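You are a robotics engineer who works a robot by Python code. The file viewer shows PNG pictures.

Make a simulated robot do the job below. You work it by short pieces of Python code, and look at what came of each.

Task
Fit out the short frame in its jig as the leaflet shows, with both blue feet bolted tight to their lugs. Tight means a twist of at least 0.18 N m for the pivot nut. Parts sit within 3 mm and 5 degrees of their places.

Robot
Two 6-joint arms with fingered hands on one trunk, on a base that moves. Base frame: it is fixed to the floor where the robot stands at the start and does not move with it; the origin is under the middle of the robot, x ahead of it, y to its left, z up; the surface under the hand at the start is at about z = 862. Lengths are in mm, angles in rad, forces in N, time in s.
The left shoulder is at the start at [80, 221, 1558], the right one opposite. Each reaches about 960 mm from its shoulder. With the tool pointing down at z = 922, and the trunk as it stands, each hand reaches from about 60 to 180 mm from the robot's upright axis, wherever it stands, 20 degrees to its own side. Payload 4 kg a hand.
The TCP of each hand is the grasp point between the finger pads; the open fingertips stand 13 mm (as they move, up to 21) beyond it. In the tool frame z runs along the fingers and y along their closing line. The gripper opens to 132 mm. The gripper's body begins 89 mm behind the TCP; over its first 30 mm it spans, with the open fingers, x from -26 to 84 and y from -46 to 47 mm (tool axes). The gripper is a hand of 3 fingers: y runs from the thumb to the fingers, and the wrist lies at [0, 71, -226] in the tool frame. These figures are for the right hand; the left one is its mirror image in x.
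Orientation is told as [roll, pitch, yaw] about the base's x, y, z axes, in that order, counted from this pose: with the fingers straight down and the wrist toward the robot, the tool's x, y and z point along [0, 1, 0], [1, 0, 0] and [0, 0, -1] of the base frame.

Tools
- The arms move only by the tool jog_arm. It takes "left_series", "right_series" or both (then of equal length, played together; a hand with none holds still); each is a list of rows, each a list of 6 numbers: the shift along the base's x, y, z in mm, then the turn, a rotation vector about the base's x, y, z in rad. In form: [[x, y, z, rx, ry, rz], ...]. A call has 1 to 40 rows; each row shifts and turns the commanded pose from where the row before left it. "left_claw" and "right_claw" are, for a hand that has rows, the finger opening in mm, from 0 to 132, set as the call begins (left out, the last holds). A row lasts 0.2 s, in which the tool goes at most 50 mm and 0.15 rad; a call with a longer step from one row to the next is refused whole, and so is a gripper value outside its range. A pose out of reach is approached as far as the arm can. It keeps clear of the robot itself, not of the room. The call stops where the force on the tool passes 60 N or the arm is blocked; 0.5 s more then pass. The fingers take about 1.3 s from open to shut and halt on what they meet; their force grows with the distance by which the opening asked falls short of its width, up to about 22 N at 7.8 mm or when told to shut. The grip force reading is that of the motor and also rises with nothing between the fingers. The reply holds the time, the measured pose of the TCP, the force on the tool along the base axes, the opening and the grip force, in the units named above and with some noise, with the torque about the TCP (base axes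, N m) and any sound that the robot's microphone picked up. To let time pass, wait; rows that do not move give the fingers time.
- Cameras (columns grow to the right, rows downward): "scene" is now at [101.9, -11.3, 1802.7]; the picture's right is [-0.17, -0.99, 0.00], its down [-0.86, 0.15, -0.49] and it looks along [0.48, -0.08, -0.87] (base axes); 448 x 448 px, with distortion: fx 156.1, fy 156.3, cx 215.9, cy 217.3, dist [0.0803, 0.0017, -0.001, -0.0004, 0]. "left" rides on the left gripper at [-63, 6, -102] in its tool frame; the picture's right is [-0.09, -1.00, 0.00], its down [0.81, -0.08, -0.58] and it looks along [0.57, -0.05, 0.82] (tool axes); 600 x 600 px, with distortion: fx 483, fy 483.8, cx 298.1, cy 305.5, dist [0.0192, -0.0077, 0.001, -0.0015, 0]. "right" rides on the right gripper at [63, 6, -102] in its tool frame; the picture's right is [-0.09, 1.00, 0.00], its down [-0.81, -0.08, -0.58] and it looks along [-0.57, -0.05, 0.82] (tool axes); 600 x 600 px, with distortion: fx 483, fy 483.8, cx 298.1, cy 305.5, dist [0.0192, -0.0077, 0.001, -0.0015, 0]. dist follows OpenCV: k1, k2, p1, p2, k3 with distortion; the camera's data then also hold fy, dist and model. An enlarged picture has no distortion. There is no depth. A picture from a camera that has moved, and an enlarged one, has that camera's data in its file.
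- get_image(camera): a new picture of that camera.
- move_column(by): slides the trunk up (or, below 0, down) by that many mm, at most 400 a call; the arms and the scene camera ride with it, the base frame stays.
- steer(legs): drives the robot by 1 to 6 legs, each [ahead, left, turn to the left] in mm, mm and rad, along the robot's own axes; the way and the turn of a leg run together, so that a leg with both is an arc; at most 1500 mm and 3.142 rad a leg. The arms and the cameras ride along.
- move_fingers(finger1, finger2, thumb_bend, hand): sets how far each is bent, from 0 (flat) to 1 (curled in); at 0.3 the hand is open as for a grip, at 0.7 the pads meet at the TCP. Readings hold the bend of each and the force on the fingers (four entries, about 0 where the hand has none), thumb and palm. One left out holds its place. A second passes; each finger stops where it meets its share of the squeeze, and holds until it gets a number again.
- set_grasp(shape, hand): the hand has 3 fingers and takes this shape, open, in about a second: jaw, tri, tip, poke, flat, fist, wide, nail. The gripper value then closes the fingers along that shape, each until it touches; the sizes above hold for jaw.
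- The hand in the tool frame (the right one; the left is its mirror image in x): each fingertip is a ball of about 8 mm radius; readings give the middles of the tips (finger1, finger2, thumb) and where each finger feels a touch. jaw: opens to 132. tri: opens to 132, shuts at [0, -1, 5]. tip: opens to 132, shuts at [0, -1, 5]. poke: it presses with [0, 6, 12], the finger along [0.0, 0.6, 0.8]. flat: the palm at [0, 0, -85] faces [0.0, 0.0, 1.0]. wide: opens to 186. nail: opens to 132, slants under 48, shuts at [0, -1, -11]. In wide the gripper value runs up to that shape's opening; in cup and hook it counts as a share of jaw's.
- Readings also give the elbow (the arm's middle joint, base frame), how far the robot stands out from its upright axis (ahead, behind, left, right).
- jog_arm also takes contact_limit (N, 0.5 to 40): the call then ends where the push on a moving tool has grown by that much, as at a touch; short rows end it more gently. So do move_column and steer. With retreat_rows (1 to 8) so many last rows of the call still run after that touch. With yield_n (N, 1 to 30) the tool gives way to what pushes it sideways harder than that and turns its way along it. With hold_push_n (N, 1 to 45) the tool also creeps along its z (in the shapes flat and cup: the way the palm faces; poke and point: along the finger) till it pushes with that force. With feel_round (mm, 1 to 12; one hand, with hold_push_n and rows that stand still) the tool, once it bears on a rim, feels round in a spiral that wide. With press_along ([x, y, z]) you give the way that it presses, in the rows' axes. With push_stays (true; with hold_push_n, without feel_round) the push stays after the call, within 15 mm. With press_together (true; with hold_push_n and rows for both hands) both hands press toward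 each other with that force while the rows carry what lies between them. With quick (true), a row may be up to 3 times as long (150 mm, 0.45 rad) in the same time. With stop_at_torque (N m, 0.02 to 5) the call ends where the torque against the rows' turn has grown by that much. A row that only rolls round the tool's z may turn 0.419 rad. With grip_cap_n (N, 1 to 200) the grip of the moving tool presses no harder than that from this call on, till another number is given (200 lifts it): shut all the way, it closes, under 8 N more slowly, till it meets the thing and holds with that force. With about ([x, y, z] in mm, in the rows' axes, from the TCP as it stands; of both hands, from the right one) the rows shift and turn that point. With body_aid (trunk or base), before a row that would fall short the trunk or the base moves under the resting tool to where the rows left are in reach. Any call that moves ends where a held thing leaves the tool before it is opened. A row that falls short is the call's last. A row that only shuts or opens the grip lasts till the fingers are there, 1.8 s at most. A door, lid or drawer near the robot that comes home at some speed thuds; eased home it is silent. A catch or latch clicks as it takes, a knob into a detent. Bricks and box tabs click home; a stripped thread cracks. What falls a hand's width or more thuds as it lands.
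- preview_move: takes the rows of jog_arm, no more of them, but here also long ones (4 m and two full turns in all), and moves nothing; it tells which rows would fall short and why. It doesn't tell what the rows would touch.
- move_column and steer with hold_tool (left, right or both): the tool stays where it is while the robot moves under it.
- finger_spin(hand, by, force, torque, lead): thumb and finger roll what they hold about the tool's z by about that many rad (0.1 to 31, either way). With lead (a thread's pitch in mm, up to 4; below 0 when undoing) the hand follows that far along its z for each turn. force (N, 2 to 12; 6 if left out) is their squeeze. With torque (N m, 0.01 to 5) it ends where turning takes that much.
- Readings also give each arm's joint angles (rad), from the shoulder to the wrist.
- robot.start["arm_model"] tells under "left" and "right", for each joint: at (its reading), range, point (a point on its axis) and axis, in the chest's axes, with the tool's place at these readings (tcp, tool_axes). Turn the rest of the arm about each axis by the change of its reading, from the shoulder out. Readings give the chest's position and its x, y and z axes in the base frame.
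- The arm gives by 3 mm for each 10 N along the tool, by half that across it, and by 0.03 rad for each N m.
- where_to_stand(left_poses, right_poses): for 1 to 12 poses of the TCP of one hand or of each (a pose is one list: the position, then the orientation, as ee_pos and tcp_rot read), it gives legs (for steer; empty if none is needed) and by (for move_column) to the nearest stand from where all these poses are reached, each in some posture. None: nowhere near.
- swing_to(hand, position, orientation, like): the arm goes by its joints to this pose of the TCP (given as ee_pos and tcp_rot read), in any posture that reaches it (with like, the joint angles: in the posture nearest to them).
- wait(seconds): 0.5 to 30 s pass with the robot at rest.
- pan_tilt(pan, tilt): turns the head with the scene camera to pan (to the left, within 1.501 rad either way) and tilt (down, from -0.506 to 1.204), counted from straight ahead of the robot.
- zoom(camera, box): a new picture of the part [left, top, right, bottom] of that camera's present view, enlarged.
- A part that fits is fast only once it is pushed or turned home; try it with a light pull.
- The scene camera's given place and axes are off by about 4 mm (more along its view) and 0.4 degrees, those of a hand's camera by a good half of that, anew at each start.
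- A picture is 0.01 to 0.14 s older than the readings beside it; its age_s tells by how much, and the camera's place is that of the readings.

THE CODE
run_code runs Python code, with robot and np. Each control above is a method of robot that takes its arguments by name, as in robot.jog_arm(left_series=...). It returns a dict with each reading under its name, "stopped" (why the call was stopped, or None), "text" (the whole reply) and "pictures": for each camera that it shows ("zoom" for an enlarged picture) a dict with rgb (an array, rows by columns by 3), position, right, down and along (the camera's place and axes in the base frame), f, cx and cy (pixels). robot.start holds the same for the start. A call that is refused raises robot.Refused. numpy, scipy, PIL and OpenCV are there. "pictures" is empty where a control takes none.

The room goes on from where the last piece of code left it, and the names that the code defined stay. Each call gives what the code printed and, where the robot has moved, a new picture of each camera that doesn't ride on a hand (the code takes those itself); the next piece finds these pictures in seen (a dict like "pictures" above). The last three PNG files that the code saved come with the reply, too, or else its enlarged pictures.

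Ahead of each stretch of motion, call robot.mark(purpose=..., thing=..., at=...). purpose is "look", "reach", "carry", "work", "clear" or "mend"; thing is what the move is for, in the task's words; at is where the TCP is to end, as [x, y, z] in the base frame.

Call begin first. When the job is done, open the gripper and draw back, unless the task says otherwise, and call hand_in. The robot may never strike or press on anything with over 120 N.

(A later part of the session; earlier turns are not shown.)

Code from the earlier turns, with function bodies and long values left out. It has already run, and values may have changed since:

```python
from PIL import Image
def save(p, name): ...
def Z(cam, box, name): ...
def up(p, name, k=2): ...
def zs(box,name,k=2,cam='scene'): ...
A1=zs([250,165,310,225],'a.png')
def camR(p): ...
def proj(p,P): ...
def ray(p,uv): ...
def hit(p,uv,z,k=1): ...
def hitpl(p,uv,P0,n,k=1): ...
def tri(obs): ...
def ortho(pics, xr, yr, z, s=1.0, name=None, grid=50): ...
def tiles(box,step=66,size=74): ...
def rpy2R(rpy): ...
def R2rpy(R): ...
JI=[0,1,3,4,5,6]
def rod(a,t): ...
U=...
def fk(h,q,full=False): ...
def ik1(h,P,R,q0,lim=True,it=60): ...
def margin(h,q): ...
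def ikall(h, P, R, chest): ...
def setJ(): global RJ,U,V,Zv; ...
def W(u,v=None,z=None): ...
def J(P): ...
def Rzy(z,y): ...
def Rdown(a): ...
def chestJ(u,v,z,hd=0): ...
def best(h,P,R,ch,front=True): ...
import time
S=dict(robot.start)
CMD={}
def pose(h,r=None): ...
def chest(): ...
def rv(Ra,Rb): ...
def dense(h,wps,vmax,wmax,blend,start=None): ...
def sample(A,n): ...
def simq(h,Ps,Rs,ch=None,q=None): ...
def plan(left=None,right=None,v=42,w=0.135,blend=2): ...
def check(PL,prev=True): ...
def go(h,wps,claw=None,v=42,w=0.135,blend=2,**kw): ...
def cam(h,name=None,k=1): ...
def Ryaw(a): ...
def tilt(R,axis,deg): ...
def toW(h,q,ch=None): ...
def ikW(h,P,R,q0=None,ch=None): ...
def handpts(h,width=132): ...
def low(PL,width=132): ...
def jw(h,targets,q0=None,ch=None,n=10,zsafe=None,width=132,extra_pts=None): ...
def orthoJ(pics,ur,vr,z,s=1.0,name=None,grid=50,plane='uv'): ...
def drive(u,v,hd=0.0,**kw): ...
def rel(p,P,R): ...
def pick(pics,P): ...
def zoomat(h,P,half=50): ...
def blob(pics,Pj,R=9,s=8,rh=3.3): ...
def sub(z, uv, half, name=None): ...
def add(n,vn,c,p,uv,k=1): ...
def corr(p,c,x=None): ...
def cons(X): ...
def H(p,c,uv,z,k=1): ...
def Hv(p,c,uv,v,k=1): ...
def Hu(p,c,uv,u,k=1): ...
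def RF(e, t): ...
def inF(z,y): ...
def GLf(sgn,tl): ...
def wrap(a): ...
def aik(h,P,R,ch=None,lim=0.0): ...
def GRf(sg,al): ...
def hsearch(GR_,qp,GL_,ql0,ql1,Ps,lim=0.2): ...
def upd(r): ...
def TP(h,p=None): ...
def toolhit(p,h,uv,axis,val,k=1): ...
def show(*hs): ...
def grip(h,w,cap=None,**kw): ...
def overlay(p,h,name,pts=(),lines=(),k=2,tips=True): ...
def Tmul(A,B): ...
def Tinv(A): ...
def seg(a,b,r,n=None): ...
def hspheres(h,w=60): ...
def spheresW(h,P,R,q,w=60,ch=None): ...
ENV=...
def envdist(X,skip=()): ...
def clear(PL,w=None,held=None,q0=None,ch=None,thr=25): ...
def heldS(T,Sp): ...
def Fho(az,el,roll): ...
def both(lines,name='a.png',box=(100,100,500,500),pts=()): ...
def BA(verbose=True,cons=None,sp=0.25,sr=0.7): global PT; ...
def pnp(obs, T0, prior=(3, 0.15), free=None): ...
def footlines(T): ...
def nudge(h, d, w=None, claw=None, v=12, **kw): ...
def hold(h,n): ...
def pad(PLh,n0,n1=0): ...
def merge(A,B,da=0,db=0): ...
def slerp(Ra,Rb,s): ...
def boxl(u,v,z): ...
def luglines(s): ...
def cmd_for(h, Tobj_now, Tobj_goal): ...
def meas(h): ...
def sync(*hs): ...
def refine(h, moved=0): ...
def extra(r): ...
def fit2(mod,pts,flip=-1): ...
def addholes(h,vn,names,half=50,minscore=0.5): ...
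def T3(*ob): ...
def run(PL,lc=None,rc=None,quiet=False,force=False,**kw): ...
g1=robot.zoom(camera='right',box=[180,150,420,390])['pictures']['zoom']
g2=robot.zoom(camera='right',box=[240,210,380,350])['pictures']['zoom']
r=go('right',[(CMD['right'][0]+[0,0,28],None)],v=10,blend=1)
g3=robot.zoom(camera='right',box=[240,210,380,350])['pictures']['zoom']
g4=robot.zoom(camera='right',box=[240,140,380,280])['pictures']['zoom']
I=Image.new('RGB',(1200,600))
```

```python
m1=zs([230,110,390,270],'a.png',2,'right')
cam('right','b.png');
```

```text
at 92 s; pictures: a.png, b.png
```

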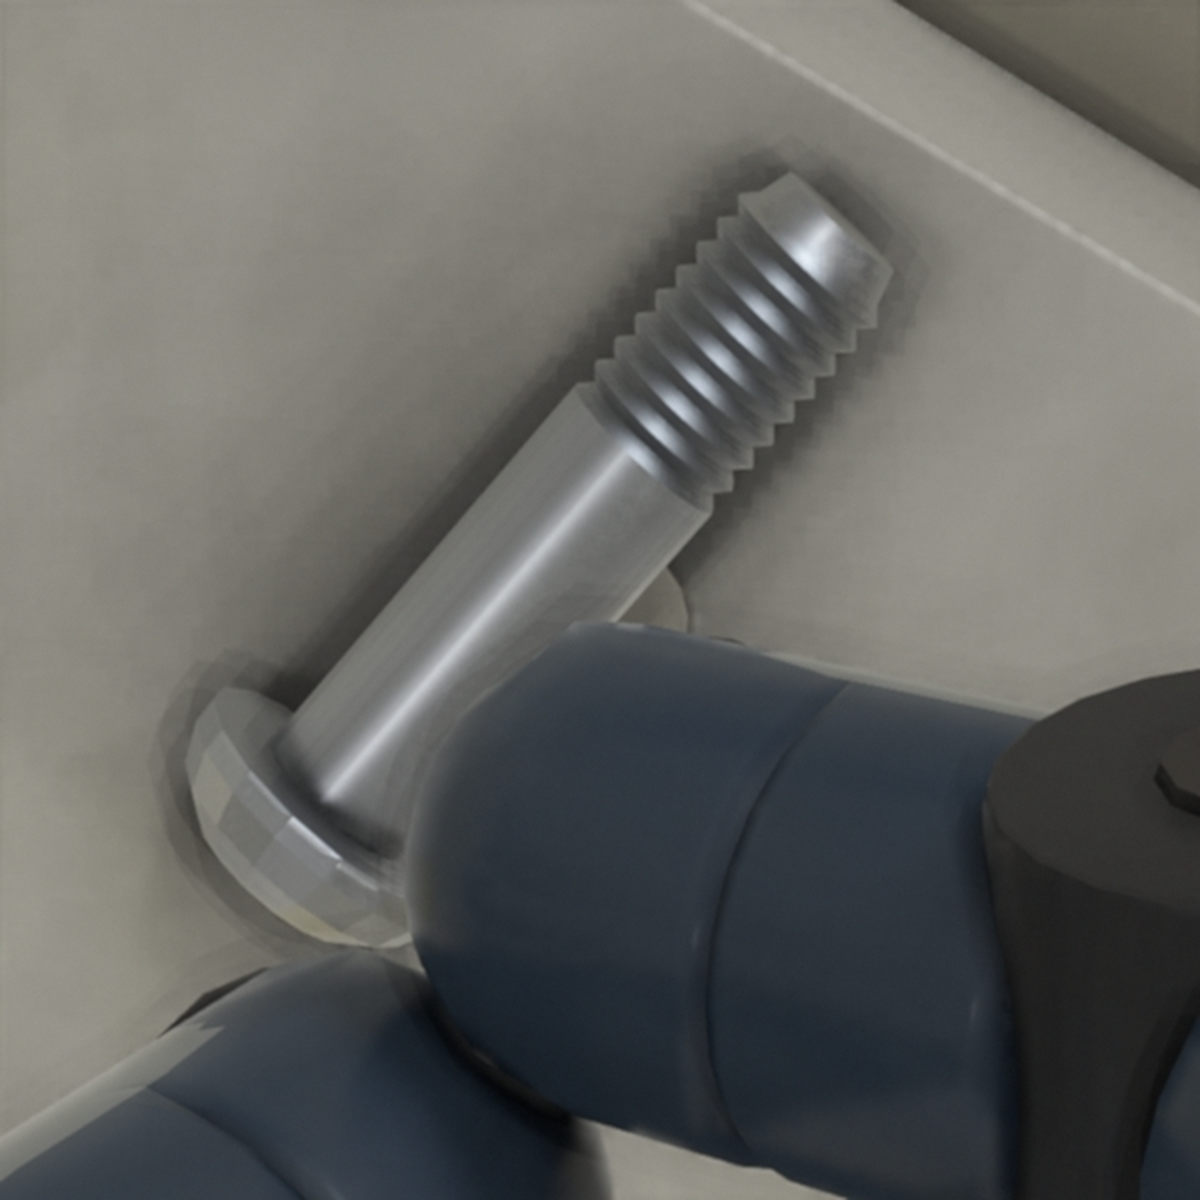

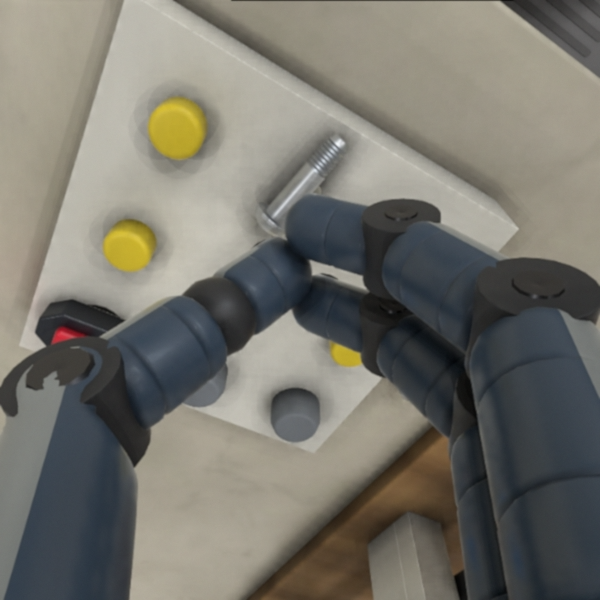

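```python
zt=875.8
a=H(m1,'right',(345,775),zt+6.9,2); b=H(m1,'right',(842,222),zt+3.9,2); c=H(m1,'right',(645,447),zt+5,2)
print(a,b,c,np.linalg.norm(b-a),np.linalg.norm(c-a),'tip dia',np.linalg.norm(H(m1,'right',(791,172),zt+4,2)-H(m1,'right',(893,272),zt+4,2)),'shank',np.linalg.norm(H(m1,'right',(578,383),zt+5,2)-H(m1,'right',(712,512),zt+5,2)))
Bh=a; bang=np.degrees(np.arctan2(b[1]-a[1],b[0]-a[0])); print(bang)
def fmt(L,h): return [(q[JI].round(1).tolist(),round(float(margin(h,q)),2)) for q in L]
for s in(-1,1):
    print('pick',bang+s*125,fmt(aik('right',W(a[0]-6,a[1],874),Rdown(bang+s*125)),'right'))
    for psi in(-50,-30,-15,0,15,30,50):
        R=tilt(Rdown(90+s*125),V,psi); print('   ins',psi,(R[:,2]@RJ).round(2),fmt(aik('right',W(-211,-300,928),R),'right'))
```

```text
[-419.41 -429.42  882.7 ] [-448.77 -422.9   879.7 ] [-437.4  -425.25  880.8 ] 30.225450404085706 18.568657422009117 tip dia 5.770725760613458 shank 7.752052278076228
167.47538930643267
pick 42.475389306432675 [([-0.0, -0.5, 1.9, 2.7, 1.9, 2.4], 0.13), ([-0.0, -0.5, 1.9, -0.5, -1.9, -0.7], 0.13)]
   ins -50 [ 0.77  0.   -0.64] [([-0.2, -0.4, 1.9, -2.8, 1.1, -2.6], 0.07), ([-0.2, -0.4, 1.9, 0.4, -1.1, 0.5], 0.69)]
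   ins -30 [ 0.5  -0.   -0.87] [([-0.2, -0.3, 1.9, -2.8, 1.6, -2.5], 0.11), ([-0.2, -0.3, 1.9, 0.4, -1.6, 0.7], 0.41)]
   ins -15 [ 0.26 -0.   -0.97] [([-0.1, -0.1, 1.7, -2.7, 1.9, -2.4], 0.13), ([-0.1, -0.1, 1.7, 0.4, -1.9, 0.8], 0.13)]
   ins 0 [ 0.  0. -1.] []
   ins 15 [-0.26  0.   -0.97] []
   ins 30 [-0.5   0.   -0.87] []
   ins 50 [-0.77 -0.   -0.64] []
pick 292.4753893064327 [([0.6, -0.5, 1.8, -2.8, 2.0, -2.6], 0.05), ([0.6, -0.5, 1.8, 0.4, -2.0, 0.6], 0.05)]
   ins -50 [ 0.77  0.   -0.64] [([-0.3, -0.5, 1.6, -0.1, 0.4, 2.8], 0.2)]
   ins -30 [ 0.5  -0.   -0.87] [([-0.3, -0.5, 1.8, -2.4, 0.2, -1.1], 0.42), ([-0.3, -0.5, 1.8, 0.7, -0.2, 2.1], 0.66)]
   ins -15 [ 0.26 -0.   -0.97] [([-0.2, -0.4, 1.9, -2.7, 0.6, -0.7], 0.12), ([-0.2, -0.4, 1.9, 0.4, -0.6, 2.5], 0.55)]
   ins 0 [ 0.  0. -1.] [([-0.2, -0.3, 1.8, -2.8, 1.0, -0.6], 0.07), ([-0.2, -0.3, 1.8, 0.3, -1.0, 2.6], 0.42)]
   ins 15 [-0.26  0.   -0.97] [([-0.1, -0.1, 1.7, -2.8, 1.3, -0.5], 0.07), ([-0.1, -0.1, 1.7, 0.3, -1.3, 2.7], 0.34)]
   ins 30 [-0.5   0.   -0.87] [([-0.1, 0.1, 1.5, -2.8, 1.5, -0.4], 0.09), ([-0.1, 0.1, 1.5, 0.4, -1.5, 2.7], 0.27)]
   ins 50 [-0.77 -0.   -0.64] [([-0.1, 0.3, 1.1, -2.7, 1.6, -0.4], 0.12), ([-0.1, 0.3, 1.1, 0.4, -1.6, 2.8], 0.23)]
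at 92 s; pictures: none, as the robot has not moved
```

```python
p=cam('right')
print('nail shut')
for n,uv,x in [('thumb tip',(288,310),0),('thumb dip',(193,350),0),('thumb pip cap',(12,385),9),('f1 tip',(308,260),12),('f1 dip cap',(420,224),20),('f1 pip cap',(590,278),21)]: print(n,toolhit(p,'right',uv,0,x))
print('tip shut')
for n,uv,x in [('thumb tip',(282,270),0),('thumb dip',(218,315),0),('thumb pip cap',(55,368),9),('f1 tip',(318,228),12),('f1 dip cap',(400,214),20),('f1 pip cap',(538,285),21)]: print(n,toolhit(p,'right',uv,0,x))
print('pins',[H(p,'right',uv,885,1) for uv in[(178,127),(129,247)]])
print(T3((p,'right',(178,127),1),(A1,'scene',(707,716),2)),T3((p,'right',(129,247),1),(A1,'scene',(651,637),2)))
```

```text
nail shut
thumb tip [  0.    -2.18 -13.16]
thumb dip [  0.   -21.64 -24.65]
thumb pip cap [  9.   -47.59 -41.21]
f1 tip [ 12.     3.3  -12.56]
f1 dip cap [ 20.    25.39 -16.3 ]
f1 pip cap [ 21.    45.11 -40.29]
tip shut
thumb tip [ 0.   -3.98  4.38]
thumb dip [ -0.   -18.02 -13.  ]
thumb pip cap [  9.   -41.68 -37.66]
f1 tip [12.    5.92  1.95]
f1 dip cap [ 20.    22.47 -11.18]
f1 pip cap [ 21.    37.37 -41.06]
pins [array([-429.87, -466.12,  885.  ]), array([-386.15, -465.98,  885.  ])]
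(array([-427.54, -466.5 ,  880.23]), [0.62, 0.62]) (array([-381.98, -466.56,  879.61]), [0.52, 0.52])
at 92 s; pictures: none, as the robot has not moved
```

```python
Bh=H(m1,'right',(350,797),zt+6.9,2); Bt=H(m1,'right',(842,222),zt+3.9,2); bd=(Bt-Bh); bd[2]=0; bd/=np.linalg.norm(bd); bang=np.degrees(np.arctan2(bd[1],bd[0])); print(Bh,bang)
Rb=Rdown(bang-124.5); Pp=W(Bh+bd*7)
Pg=Pp-Rb@[6,-0.5,0]; Pg[2]=889.0
PL=plan(right=[(Pg+[0,0,26],slerp(CMD['right'][1],Rb,0.85)),(Pg+[0,0,15],Rb)]); check(PL,False)
robot.mark(purpose='mend',thing='second bolt',at=Pg.tolist())
r=run(PL,rc=18,grip_cap_n=200); time.sleep(0.3); print(S['right_fingertips'])
def boltlines(P0,d):
    d=d/np.linalg.norm(d); a=np.cross(d,[0.1,0.2,1]); a/=np.linalg.norm(a); b=np.cross(d,a)
    L=[[P0+d*s+r_*(a*np.cos(t)+b*np.sin(t)) for t in np.linspace(0,6.29,24)] for s,r_ in[(-4.6,4.2),(0,7),(19.5,3.9),(32,2.9)]]
    return L+[[P0-d*5,P0+d*33]]
m2=robot.zoom(camera='right',box=[180,120,420,360])['pictures']['zoom']; overlay(m2,'right','a.png',lines=boltlines(W(Bh),RJ@(Bt-Bh)));
```

```text
[-418.62 -428.76  882.7 ] 169.00295050688945
right 13 rows; end q [-0.02 -0.53  1.96 -0.49 -1.93 -0.82] min margin 0.07@12 max err 0.000 dq 0.10
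right J [-421.05 -430.55  903.05] err [-0.12  0.81 -0.95] rot err [-0.18 -0.03  0.03] F [ 0.43  0.13 -0.1 ] T [ 0.01 -0.01 -0.03] w 17.3 g 0.0 [0.0, 0.0, 0.0, 0.0, 0.1, 0.0] q [-0.03 -0.54  1.97 -0.49 -1.93 -0.81]
 t 95.2 stopped: None
[[12.4, 17.1, 5.0], [-12.8, 17.0, 4.3], [0.2, -18.2, 4.2]]
at 95 s; pictures: scene, a.png
```

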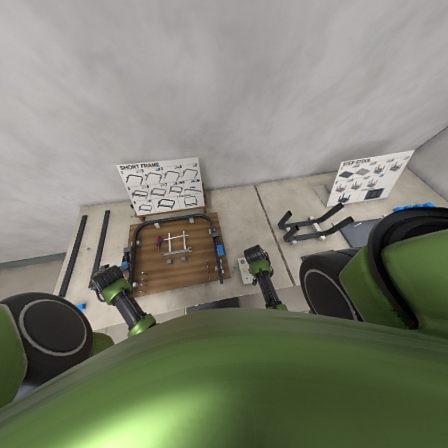

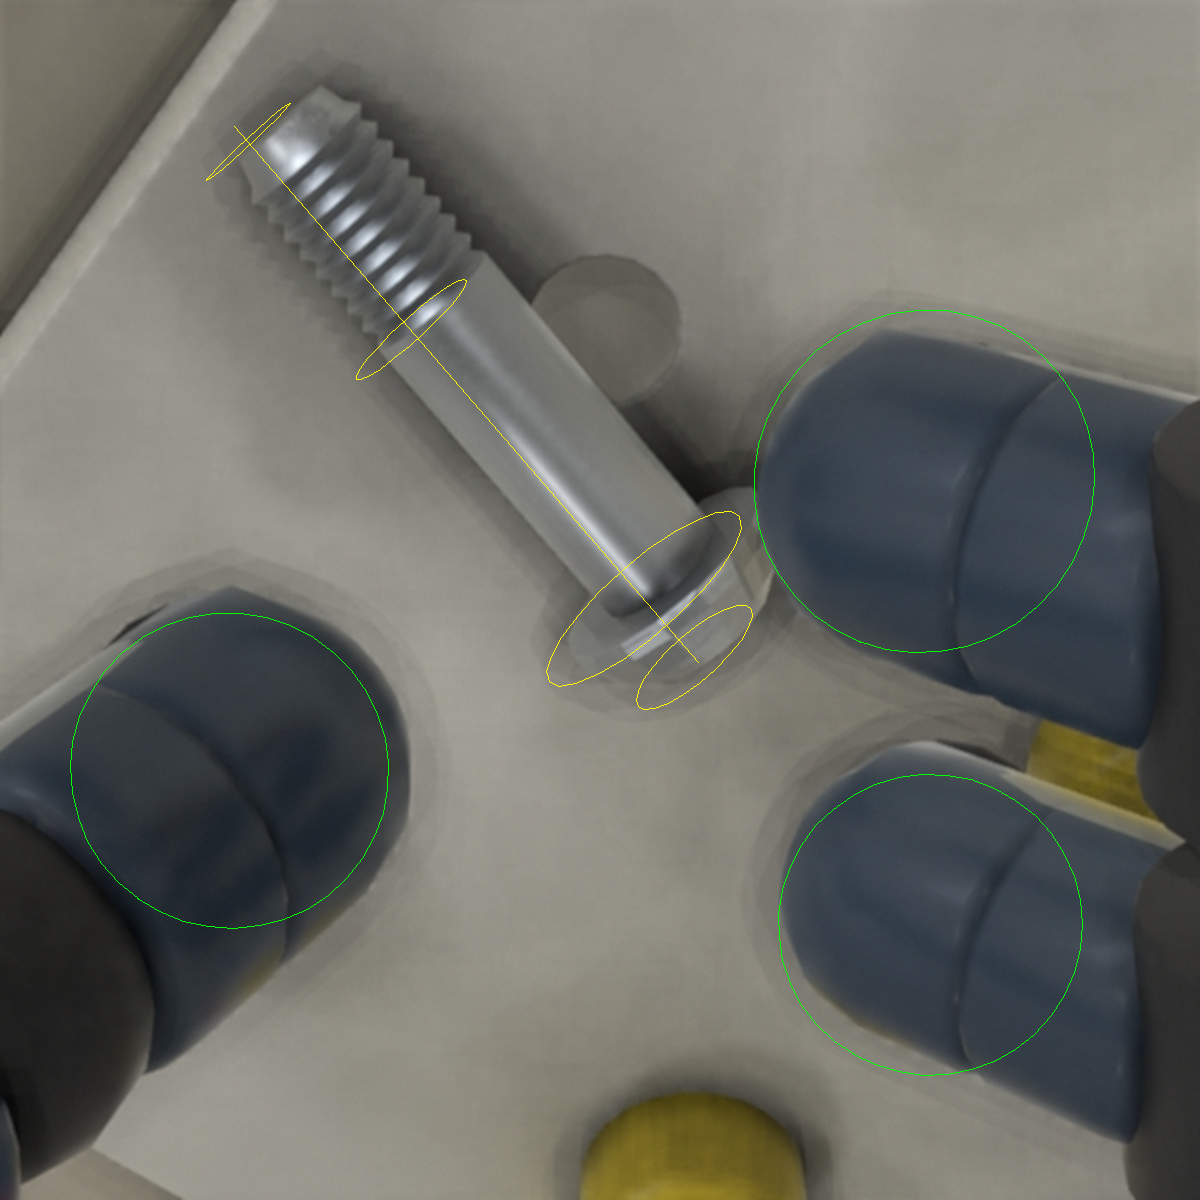

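```python
for n,a,b in[('tip',(842,222),(281,124)),('thread',(645,447),(435,300)),('head',(350,797),(660,565))]:
    print(n,T3((m1,'right',a,2),(m2,'right',b,2)))
P,R=TP('right',m2)
for z in(0,-2): print([R.T@(W(H(m2,'right',uv,zz+z,2))-P) for uv,zz in[((660,565),882.7),((435,300),880.8),((281,124),879.7)]])
print('hole',H(m2,'right',(606,330),875.8,2),H(m2,'right',(606,330),874,2), J(P),J(CMD['right'][0]))
```

```text
tip (array([-448.42, -422.06,  876.22]), [0.38, 0.38])
thread (array([-436.58, -424.37,  876.82]), [0.33, 0.33])
head (array([-417.5 , -428.05,  879.05]), [0.4, 0.4])
[array([ 1.57,  4.16, 20.34]), array([17.13, -6.47, 22.22]), array([ 26.65, -13.16,  23.31])]
[array([ 0.56,  4.13, 22.34]), array([16.39, -6.67, 24.22]), array([ 26.07, -13.47,  25.31])]
hole [-428.37 -420.04  875.8 ] [-427.92 -420.59  874.  ] [-421.05 -430.55  903.05] [-420.72 -431.15  903.52]
at 95 s; pictures: none, as the robot has not moved
```

```python
Pc=CMD['right'][0]+Rb@[0.2,0.3,0]
r=go('right',[(Pc-[0,0,8],Rb),(Pc-[0,0,17],Rb)],v=3,blend=0,contact_limit=4); print(r.get('right_touch'))
m3=robot.zoom(camera='right',box=[180,150,420,390])['pictures']['zoom']; I1=overlay(m3,'right',None,k=1)
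r=grip('right',0,cap=6,hold_push_n=5); sync('right'); print(r.get('right_touch'))
m4=robot.zoom(camera='right',box=[180,150,420,390])['pictures']['zoom']; I2=overlay(m4,'right',None,k=1)
def side(*Is,name='a.png'):
    Is=[Image.fromarray(i['rgb']) if isinstance(i,dict) else i for i in Is]; Is=[i.resize((600,600),Image.LANCZOS) if i.size!=(600,600) else i for i in Is]
    I=Image.new('RGB',(600*len(Is),600))
    for k,i in enumerate(Is): I.paste(i,(600*k,0))
    I.save(name)
side(I1,I2)
```

```text
right J [-420.78 -431.89  888.9 ] err [-0.44 -1.15 -0.6 ] rot err [ 0.    0.07 -0.  ] F [0.53 0.11 1.5 ] T [-0.07  0.02 -0.04] w 17.9 g 0.0 [0.0, 0.0, 0.0, 0.0, 0.9, 0.0] q [-0.03 -0.53  1.92 -0.48 -1.9  -0.79]
 t 97.2 stopped: stopped in row 6 (right hand): the force on the tool changed by as much as was asked; the commanded pose now lies on the row's line, as far along as the tool got
   > stopped in row 6 (right hand): the force on the tool changed by as much as was asked; the commanded pose now lies on the row's line, as far along as the tool got
[None, None, [2.2, -20.4, 14.8]]
right J [-420.46 -431.77  888.61] err [-0.13 -1.03 -0.89] rot err [ 0.06  0.   -0.01] F [-0.88 -0.96  2.  ] T [ 0.02 -0.    0.  ] w 0.2 g 5.9 [4.7, 1.9, 0.0, 0.0, 5.2, 0.0] q [-0.03 -0.53  1.92 -0.48 -1.89 -0.79]
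 t 98.7 stopped: None
   tips [[11.5, 7.0, 4.7], [-12.1, 5.1, 3.2], [-0.8, -8.3, 3.5]]
[[9.2, 2.7, 9.3], [-5.8, 2.6, 4.7], [1.1, -1.7, 5.8]]
at 99 s; pictures: scene, a.png
```

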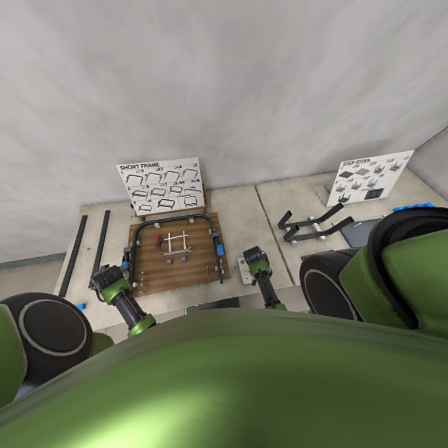

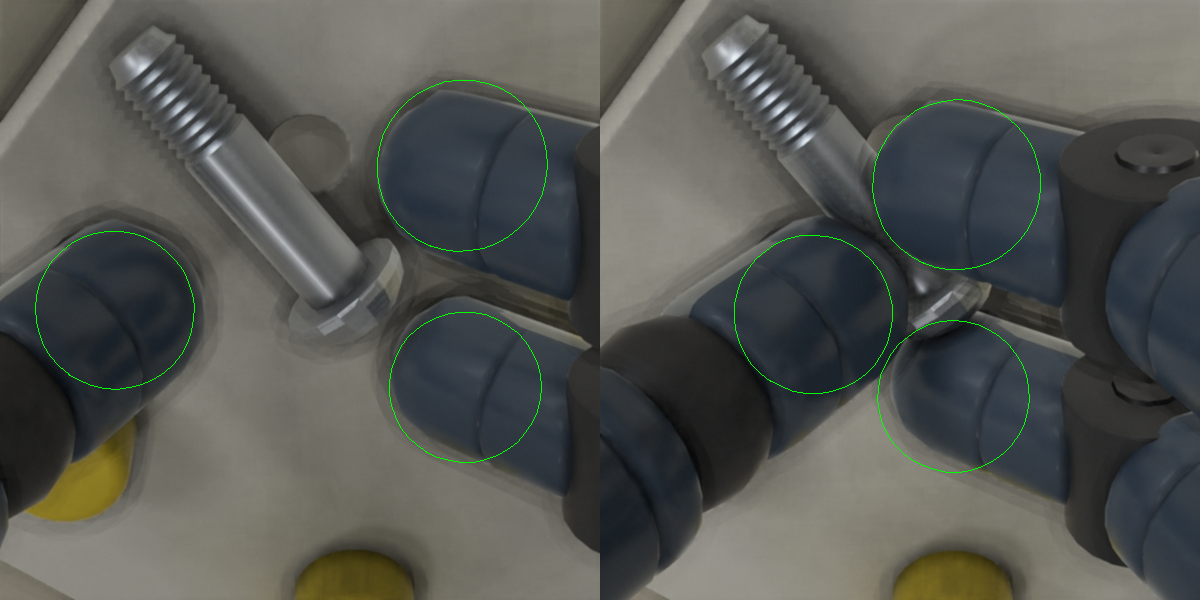

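```python
r=go('right',[(CMD['right'][0]+[0,0,6],None)],v=3,blend=0); print(r.get('right_touch'),S['right_fingertips'])
m3=robot.zoom(camera='right',box=[180,150,420,390])['pictures']['zoom']
if not r['stopped']:
    r=upd(robot.wait(seconds=1.0)); show('right'); print(r.get('right_touch'),S['right_fingertips'])
m4=robot.zoom(camera='right',box=[180,150,420,390])['pictures']['zoom']; side(m3,m4)
```

```text
right J [-421.4  -431.28  894.92] err [-1.32 -0.58 -0.28] rot err [-0.05 -0.05 -0.05] F [ 0.49 -0.09 -0.3 ] T [-0.01  0.02  0.01] w 0.2 g 2.5 [1.2, 0.0, 0.0, 0.0, 1.0, 0.0] q [-0.03 -0.54  1.93 -0.49 -1.9  -0.79]
 t 99.7 stopped: None
[[6.3, 2.4, 11.3], None, [3.6, -2.4, 8.7]] [[12.4, 5.1, 5.2], [-11.9, 4.6, 3.6], [0.0, -4.8, 3.1]]
right J [-421.53 -431.27  894.8 ] err [-0.7  -0.24 -0.07] rot err [-0.03  0.   -0.05] F [ 0.38 -0.17 -0.6 ] T [ 0.01  0.02 -0.01] w 0.2 g 3.3 [1.1, 0.3, 0.0, 0.0, 1.0, 0.1] q [-0.03 -0.54  1.93 -0.49 -1.9  -0.79]
 t 100.7 stopped: None
[[6.5, 1.0, 11.7], [-4.8, 4.3, 6.7], [3.1, -2.0, 8.2]] [[12.4, 5.1, 5.2], [-12.3, 6.5, 4.8], [0.0, -6.2, 2.6]]
at 101 s; pictures: scene, a.png
```

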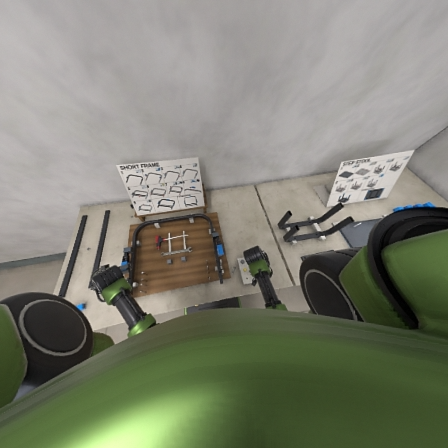

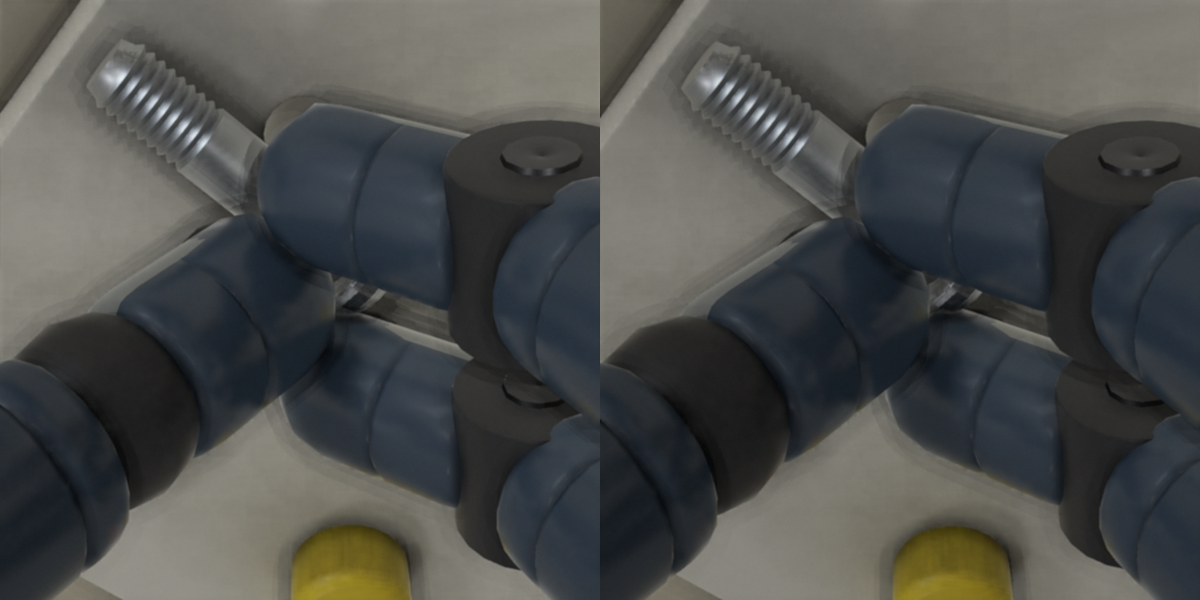

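```python
P0,R0_=CMD['right']; P1_=P0.copy(); P1_[2]=890.3
Rn=tilt(R0_,Zv,42); piv=P1_+R0_@[0.3,4,0]; newpiv=W(-417,-404,890.3); P2_=newpiv-Rn@[0.3,4,0]
r=go('right',[(P1_,R0_),(P2_,Rn)],v=4,w=0.09,blend=1); print(r.get('right_touch'))
m3=robot.zoom(camera='right',box=[180,150,420,390])['pictures']['zoom']
r=grip('right',20,cap=200)
r=go('right',[(CMD['right'][0]+[0,0,18],None)],v=8,blend=1); time.sleep(0.3)
m4=robot.zoom(camera='right',box=[150,90,450,390])['pictures']['zoom']; side(m3,m4)
```

```text
right J [-417.51 -408.44  891.81] err [-0.57 -0.43  1.51] rot err [-0.02  0.43 -0.25] F [-0.25 -0.87  3.4 ] T [0.   0.01 0.01] w 0.2 g 6.1 [3.4, 0.1, 0.0, 0.1, 6.0, 0.1] q [-0.35 -0.62  1.96 -0.63 -1.66 -1.11]
 t 103.2 stopped: None
[[7.9, 1.6, 9.3], None, [1.8, -0.5, 7.2]]
right J [-416.3  -406.64  892.52] err [0.64 1.38 2.22] rot err [ 0.06  0.3  -0.08] F [-0.2  -0.57  0.4 ] T [ 0.05 -0.02 -0.03] w 20.5 g 0.1 [0.1, 0.0, 0.0, 0.0, 0.0, 0.0] q [-0.35 -0.62  1.96 -0.63 -1.65 -1.11]
 t 104.5 stopped: None
   > left_mean force: [-0.06, -0.21, 0.15]
   > right_mean force: [-0.24, -0.14, 0.89]
   tips [[12.0, 18.1, 4.9], [-12.4, 18.1, 4.7], [-0.2, -19.1, 3.2]]
right J [-417.77 -406.62  906.24] err [-0.83  1.39 -2.06] rot err [ 0.11  0.22 -0.21] F [-0.29 -1.07 -0.6 ] T [-0.01 -0.01 -0.03] w 20.5 g 0.0 [0.0, 0.1, 0.1, 0.1, 0.1, 0.0] q [-0.36 -0.63  2.02 -0.63 -1.69 -1.13]
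 t 105.7 stopped: None
at 106 s; pictures: scene, a.png
```

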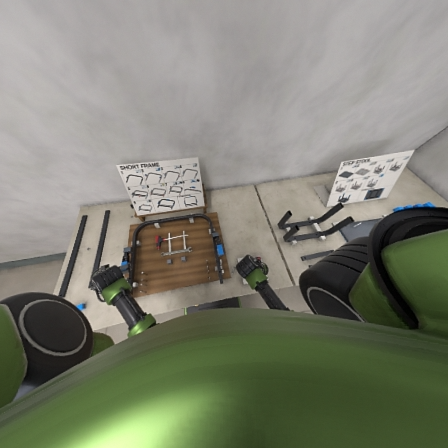

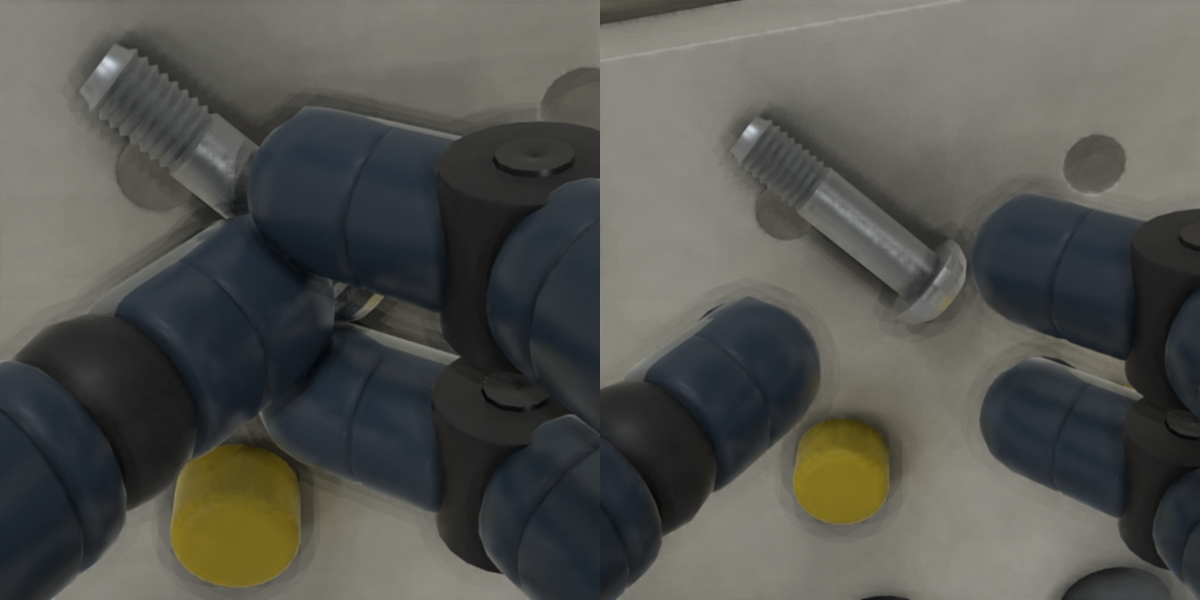

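```python
Bh=H(m4,'right',(323,272),880.9); Bt=H(m4,'right',(147,140),877.9); bd=(Bt-Bh); print(np.linalg.norm(bd)); bd[2]=0; bd/=np.linalg.norm(bd); bang=np.degrees(np.arctan2(bd[1],bd[0]))%360; print(Bh,bang)
r=upd(robot.set_grasp(shape='nail',hand='right'))
Rb=Rdown(bang-124.5); Pp=W(Bh+bd*7); Pg=Pp-Rb@[6,-0.5,0]; Pg[2]=872.6
grip('right',24)
r=go('right',[(Pg+[0,0,14],Rb)],claw=20,v=6,blend=1); time.sleep(0.3); print(S['right_fingertips'])
m2=robot.zoom(camera='right',box=[180,150,420,390])['pictures']['zoom']; overlay(m2,'right','a.png',lines=boltlines(W(Bh),RJ@(Bt-Bh)));
```

```text
30.119825458337843
[-418.76 -402.48  880.9 ] 223.93928384155927
right J [-417.74 -406.65  906.22] err [-0.64  0.62 -1.64] rot err [ 0.03  0.13 -0.15] F [ 1.34 -0.44  0.2 ] T [ 0.01 -0.   -0.01] w 25.9 g 0.0 [0.0, 0.1, 0.0, 0.0, 0.0, 0.0] q [-0.36 -0.63  2.02 -0.63 -1.69 -1.13]
 t 108.5 stopped: None
   > left_mean force: [-0.21, -0.01, -0.04]
   > right_mean force: [0.08, 0.16, -0.18]
   tips [[11.8, 21.1, -10.9], [-11.8, 20.8, -10.7], [0.0, -21.1, -11.9]]
right J [-418.61 -406.76  886.46] err [-0.65 -0.9  -0.14] rot err [-0.06 -0.06 -0.02] F [ 0.35  0.24 -0.9 ] T [0.02 0.01 0.02] w 19.7 g 0.0 [0.0, 0.0, 0.1, 0.0, 0.1, 0.0] q [-0.41 -0.65  1.96 -0.68 -1.52 -1.22]
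 t 109.9 stopped: None
[[11.5, 17.7, -11.0], [-11.8, 17.8, -10.8], [-0.1, -19.5, -12.3]]
at 110 s; pictures: scene, a.png
```

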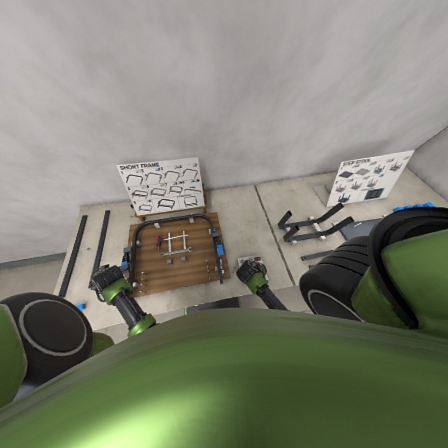

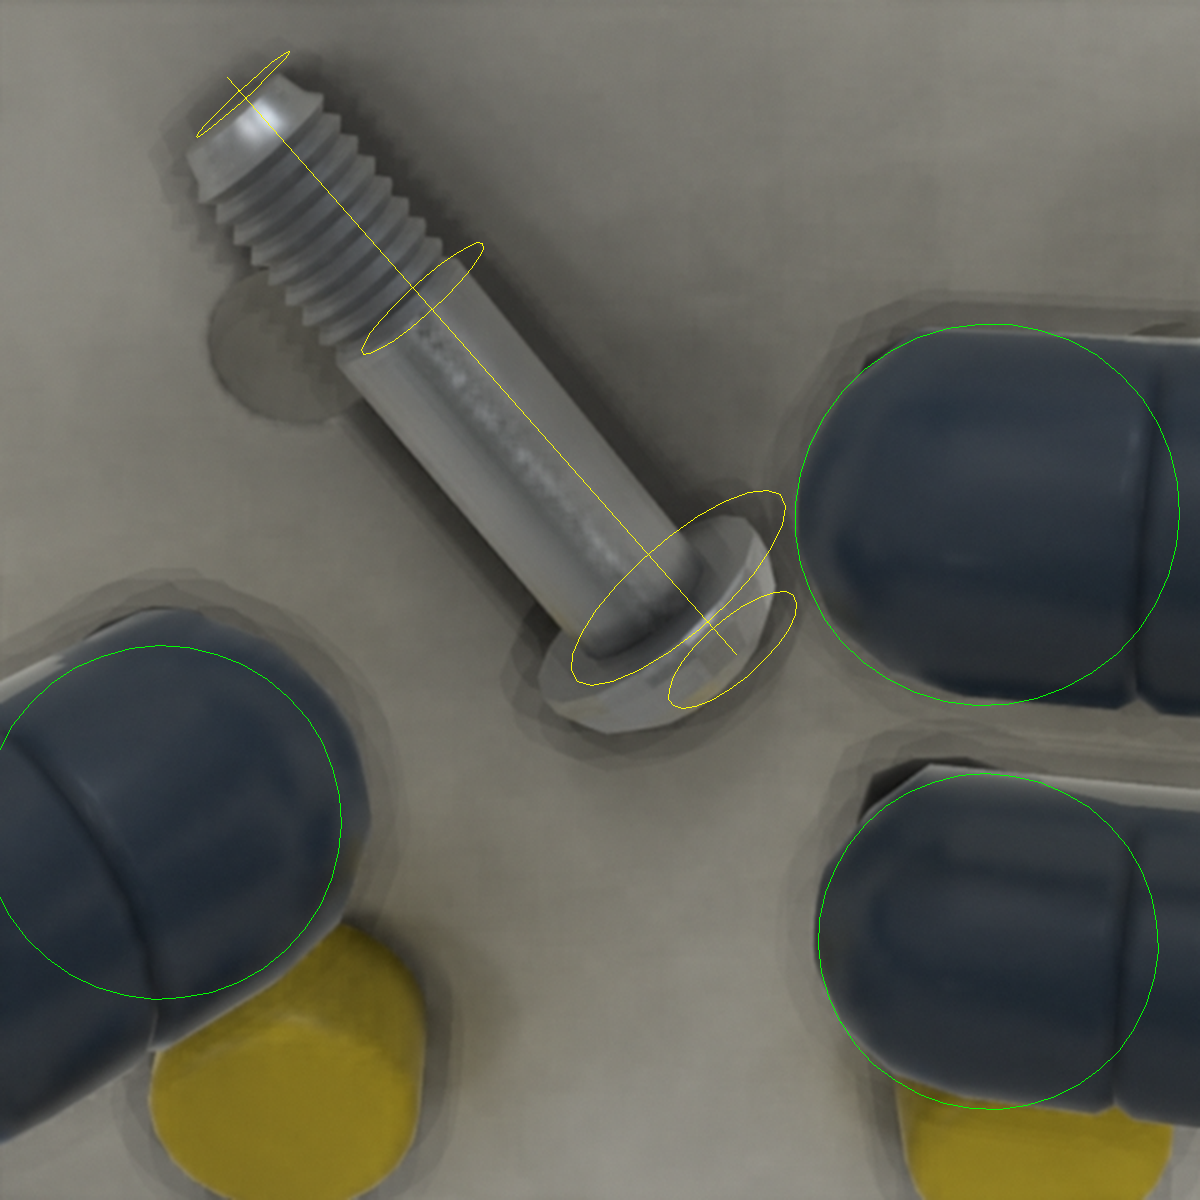

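```python
P,R=TP('right',m2); hb=R.T@(W(H(m2,'right',(645,610),880.9,2))-P); tb=R.T@(W(H(m2,'right',(232,113),877.9,2))-P); d=(tb-hb)/np.linalg.norm(tb-hb); pp=hb+d*7; print(hb,tb,pp,np.linalg.norm(tb-hb))
Pc=CMD['right'][0]+Rb@[pp[0]-6,pp[1]+0.5,0]
r=go('right',[(Pc-[0,0,8],Rb),(Pc-[0,0,17],Rb)],v=3,blend=0,contact_limit=3); print(r.get('right_touch'))
m3=robot.zoom(camera='right',box=[180,170,420,410])['pictures']['zoom']
r=grip('right',0,cap=5,hold_push_n=3); sync('right'); print(r.get('right_touch'))
m4=robot.zoom(camera='right',box=[180,170,420,410])['pictures']['zoom']; side(m3,m4)
```

```text
[-1.81  2.56  5.56] [ 24.94 -14.39   8.56] [ 4.08 -1.17  6.22] 31.809745582595383
right J [-416.   -406.05  873.13] err [ 0.45 -0.45  0.17] rot err [-0.02  0.03 -0.01] F [-0.3   0.05  0.5 ] T [-0.01  0.    0.02] w 19.6 g 0.1 [0.1, 0.0, 0.0, 0.0, 0.6, 0.0] q [-0.41 -0.63  1.92 -0.68 -1.49 -1.2 ]
 t 111.7 stopped: stopped in row 6 (right hand): the force on the tool changed by as much as was asked; the commanded pose now lies on the row's line, as far along as the tool got
   > stopped in row 6 (right hand): the force on the tool changed by as much as was asked; the commanded pose now lies on the row's line, as far along as the tool got
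[None, None, [0.7, -17.5, -1.3]]
right J [-415.81 -405.63  872.31] err [ 0.64 -0.03 -0.66] rot err [0.08 0.04 0.06] F [-0.64 -0.19  3.  ] T [ 0.01 -0.01  0.01] w 0.0 g 4.9 [3.1, 1.3, 0.0, 0.0, 5.3, 0.0] q [-0.4  -0.63  1.91 -0.68 -1.49 -1.2 ]
 t 113.7 stopped: None
   tips [[12.3, 7.7, -11.0], [-12.7, 5.7, -10.9], [-1.2, -7.2, -14.1]]
[[7.9, 2.5, -8.8], [-6.4, 2.9, -9.5], [2.1, -3.7, -9.2]]
at 114 s; pictures: scene, a.png
```

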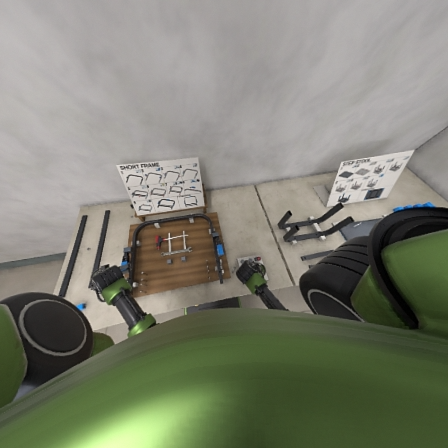

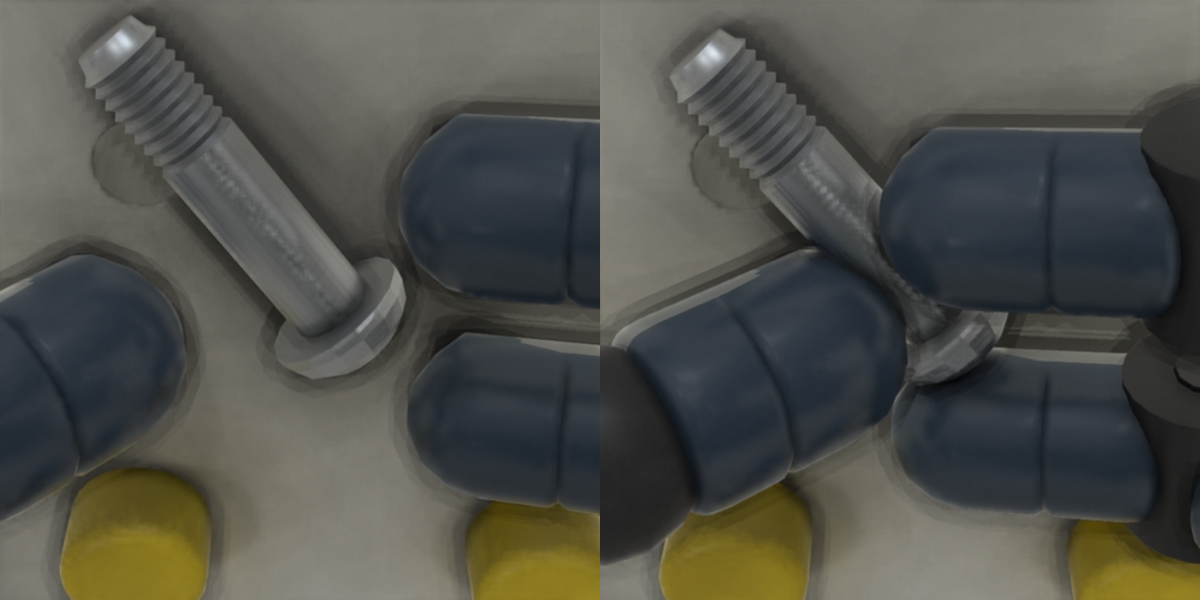

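```python
r=go('right',[(CMD['right'][0]+[0,0,9],None)],v=4.5,blend=0); print(r.get('right_touch'),S['right_fingertips'])
m3=robot.zoom(camera='right',box=[180,170,420,410])['pictures']['zoom']
if not r['stopped']:
    r=upd(robot.wait(seconds=0.8)); show('right'); print(r.get('right_touch'),S['right_fingertips'])
m4=robot.zoom(camera='right',box=[180,170,420,410])['pictures']['zoom']; side(m3,m4)
```

```text
right J [-417.24 -405.    879.76] err [-1.14  0.64 -1.04] rot err [-0.   -0.    0.06] F [-0.95  0.37 -0.7 ] T [ 0.03 -0.01  0.  ] w 0.0 g 5.4 [2.3, 1.2, 0.0, 0.0, 2.9, 0.1] q [-0.41 -0.64  1.94 -0.68 -1.51 -1.21]
 t 114.5 stopped: None
[[7.7, 3.1, -8.9], [-4.6, 4.5, -10.1], [2.6, -1.8, -10.1]] [[12.3, 7.7, -11.0], [-12.7, 5.7, -10.9], [-1.2, -7.2, -14.1]]
right J [-417.14 -405.02  879.67] err [-0.62  0.67 -0.77] rot err [ 0.   -0.    0.09] F [-0.48  0.19 -1.1 ] T [ 0.04 -0.03 -0.03] w 0.0 g 4.5 [2.3, 1.2, 0.1, 0.1, 2.9, 0.0] q [-0.41 -0.64  1.94 -0.68 -1.51 -1.21]
 t 115.3 stopped: None
[[8.2, 2.8, -8.8], [-5.3, 3.6, -9.3], [2.3, -1.8, -9.5]] [[12.3, 7.7, -11.0], [-12.7, 5.7, -10.9], [-1.2, -7.2, -14.1]]
at 115 s; pictures: scene, a.png
```

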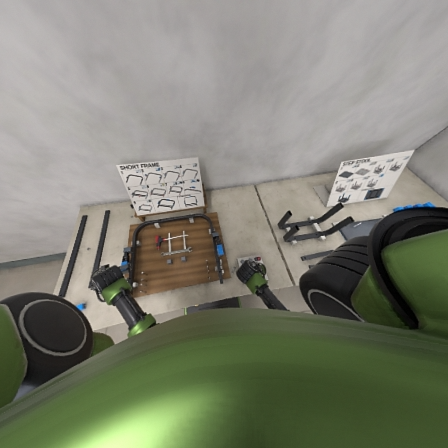

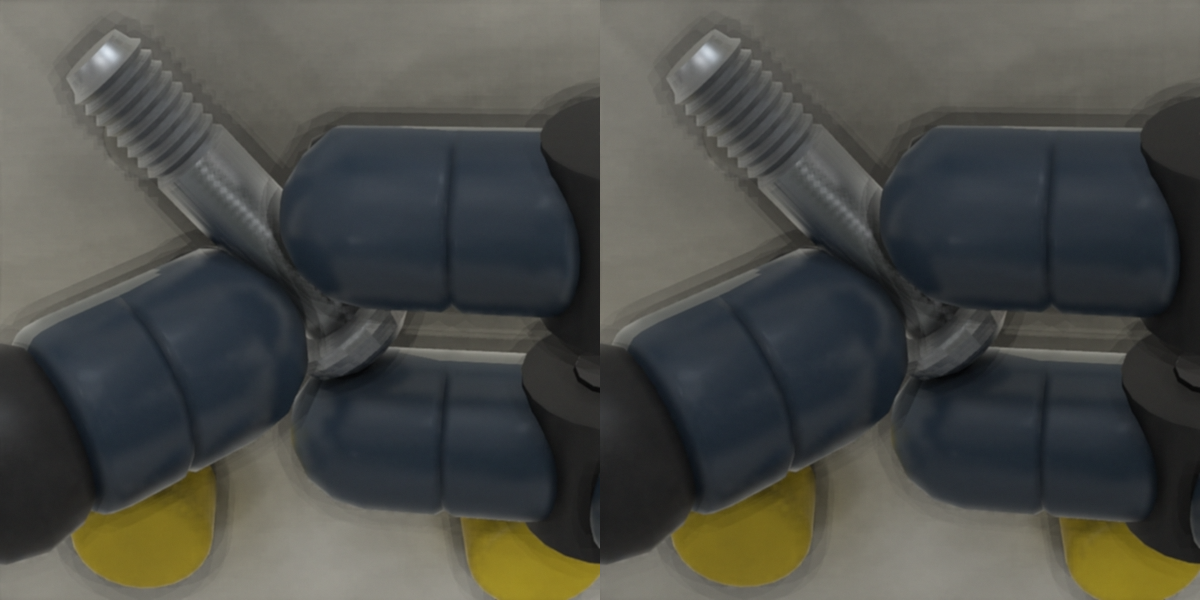

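```python
hb=toolhit(m4,'right',(333,322),2,-8.6); tb=toolhit(m4,'right',(100,56),2,-5.6); cb=toolhit(m4,'right',(190,150),2,-6.7); print(hb,cb,tb,np.linalg.norm(tb-hb))
db=(tb-cb)/np.linalg.norm(tb-cb); db=(tb-hb)/np.linalg.norm(tb-hb); print(db)
def nailS(h,yf=7.7,yt=7.2):
    s=1 if h=='right' else -1; L=[]
    for x in(12,-12): L+=seg([x,yf,-11],[x,yf+22,-15.5],8.3)+seg([x,yf+22,-15.5],[x,yf+40,-40],9.5)+seg([x,yf+40,-40],[x,30,-92],10.5)
    L+=seg([0,-yt,-13],[0,-yt-19.5,-24.6],8.5)+seg([0,-yt-19.5,-24.6],[0,-yt-42,-41],10)+seg([0,-yt-42,-41],[0,-30,-92],10.5)
    L+=seg([0,-18,-115],[0,18,-115],30)+seg([0,10,-130],[0,71,-226],42)+seg([s*20,6,-125],[s*66,6,-108],10)+[np.array([s*68,6,-108,21.])]+seg([-20,71,-226],[20,71,-226],50)
    return np.array(L)
def Rins(db,dirv,psi):
    zt_=np.array([0,0,1.])-db*db[2]; zt_/=np.linalg.norm(zt_); A=np.array([db,zt_,np.cross(db,zt_)]).T
    d=V*dirv; zw=-Zv*np.cos(np.radians(psi))-U*np.sin(np.radians(psi)); B=np.array([d,zw,np.cross(d,zw)]).T
    return B@A.T
for sd in('R','L'):
    g=-1 if sd=='R' else 1; srt=lambda a,b:tuple(sorted((g*a,g*b)))
    ENV['foot'+sd]=[(-294,-237.5),srt(240.7,267.3),(908,950.6)]; ENV['ear'+sd]=[(-237.5,-200.6),srt(241.5,266.5),(920,948)]; ENV['rest'+sd]=[(-281,-238),srt(242,266),(0,920)]
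    ENV['stops'+sd]=[(-388,-311),srt(242,250),(0,935)]
def depth(h,db,tb,g,psi,Sp):
    R=Rins(db,-g,psi)
    for dep in np.arange(-12,26,1.):
        P=W(-210.9,g*(266.5-dep),936)-R@tb; X=np.c_[Sp[:,:3]@R.T+P,Sp[:,3]]; D=envdist(X); k=min(D,key=D.get)
        if D[k]<0: break
    return dep,k,P,R
for g in(-1,1):
    for psi in(-30,-15,0,10,20,30): print(g,psi,depth('right',db,tb,g,psi,nailS('right'))[:2])
for psi in(0,10,20):
    dep,k,P,R=depth('right',db,tb,-1,psi,nailS('right')); L=[]
    for u in(-720,-630,-560,-500):
        for v in(-200,-100,0,100,200):
            for hd in(-0.4,0,0.4):
                s=[margin('right',q) for q in aik('right',P,R,chestJ(u,v,1585,hd),-0.3)]
                if s: L.append((round(float(max(s)),2),u,v,hd))
    print(psi,sorted(L)[::-1][:5])
```

```text
[-0.5  3.4 -8.6] [17.16 -7.49 -6.7 ] [ 25.8  -13.81  -5.6 ] 31.574542603630746
[ 0.83 -0.55  0.1 ]
-1 -30 (np.float64(-5.0), 'footR')
-1 -15 (np.float64(-2.0), 'footR')
-1 0 (np.float64(6.0), 'footR')
-1 10 (np.float64(11.0), 'footR')
-1 20 (np.float64(14.0), 'earR')
-1 30 (np.float64(16.0), 'earR')
1 -30 (np.float64(16.0), 'earL')
1 -15 (np.float64(13.0), 'boxL')
1 0 (np.float64(8.0), 'boxL')
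1 10 (np.float64(3.0), 'boxL')
1 20 (np.float64(2.0), 'boxL')
1 30 (np.float64(4.0), 'boxL')
0 [(0.12, -630, -200, -0.4), (0.1, -720, -200, 0), (0.07, -500, -200, 0), (0.06, -500, -200, 0.4), (0.06, -560, -200, -0.4)]
10 [(0.09, -630, -200, -0.4), (0.07, -720, -200, 0), (-0.02, -560, -200, -0.4), (-0.02, -630, -100, -0.4), (-0.03, -560, 200, -0.4)]
20 [(-0.06, -560, -200, -0.4), (-0.11, -630, -200, 0), (-0.12, -500, -200, -0.4), (-0.14, -500, 200, 0.4), (-0.14, -500, -200, 0)]
at 115 s; pictures: none, as the robot has not moved
```

```python
for psi in(8,14,20):
    dep,k,P,R=depth('right',db,tb,-1,psi,nailS('right')); L=[]
    for u in range(-800,-600,10):
        for v in(-300,-250,-200,-170):
            if v<-200 and u>-750: continue
            for hd in(-0.2,0):
                ms=[]
                for dv in(0,-22):
                    s=[(margin('right',q),q) for q in aik('right',P+V*dv,R,chestJ(u,v,1584,hd),-0.3) if q[5]<0]
                    ms.append(max(s,key=lambda x:x[0]) if s else (-1,None))
                m=min(ms,key=lambda x:x[0])
                if m[0]>-0.1: L.append((round(float(m[0]),2),u,v,hd,m[1][JI].round(2).tolist()))
    print(psi,dep); [print('  ',x) for x in sorted(L)[::-1][:4]]
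```

```text
8 9.0
   (0.21, -750, -250, 0, [-0.18, 0.68, 0.46, 0.58, -1.8, 0.7])
   (0.19, -760, -200, 0, [-0.09, 0.71, 0.4, 0.52, -1.81, 0.62])
   (0.17, -710, -200, -0.2, [-0.31, 0.67, 0.47, 0.53, -1.83, 0.65])
   (0.15, -760, -170, 0, [-0.04, 0.69, 0.44, 0.49, -1.85, 0.58])
14 14.0
   (0.12, -730, -200, 0, [-0.1, 0.68, 0.41, 0.55, -1.89, 0.67])
   (0.1, -680, -200, -0.2, [-0.32, 0.65, 0.47, 0.57, -1.91, 0.7])
   (0.07, -730, -170, 0, [-0.05, 0.66, 0.46, 0.51, -1.93, 0.64])
   (0.06, -680, -170, -0.2, [-0.27, 0.63, 0.52, 0.53, -1.95, 0.67])
20 14.0
   (0.04, -700, -200, 0, [-0.11, 0.66, 0.41, 0.57, -1.96, 0.71])
   (0.03, -650, -200, -0.2, [-0.33, 0.63, 0.48, 0.6, -1.98, 0.75])
   (-0.0, -700, -170, 0, [-0.05, 0.64, 0.46, 0.53, -2.01, 0.68])
   (-0.01, -690, -200, 0, [-0.11, 0.58, 0.56, 0.59, -2.02, 0.76])
at 115 s; pictures: none, as the robot has not moved
```

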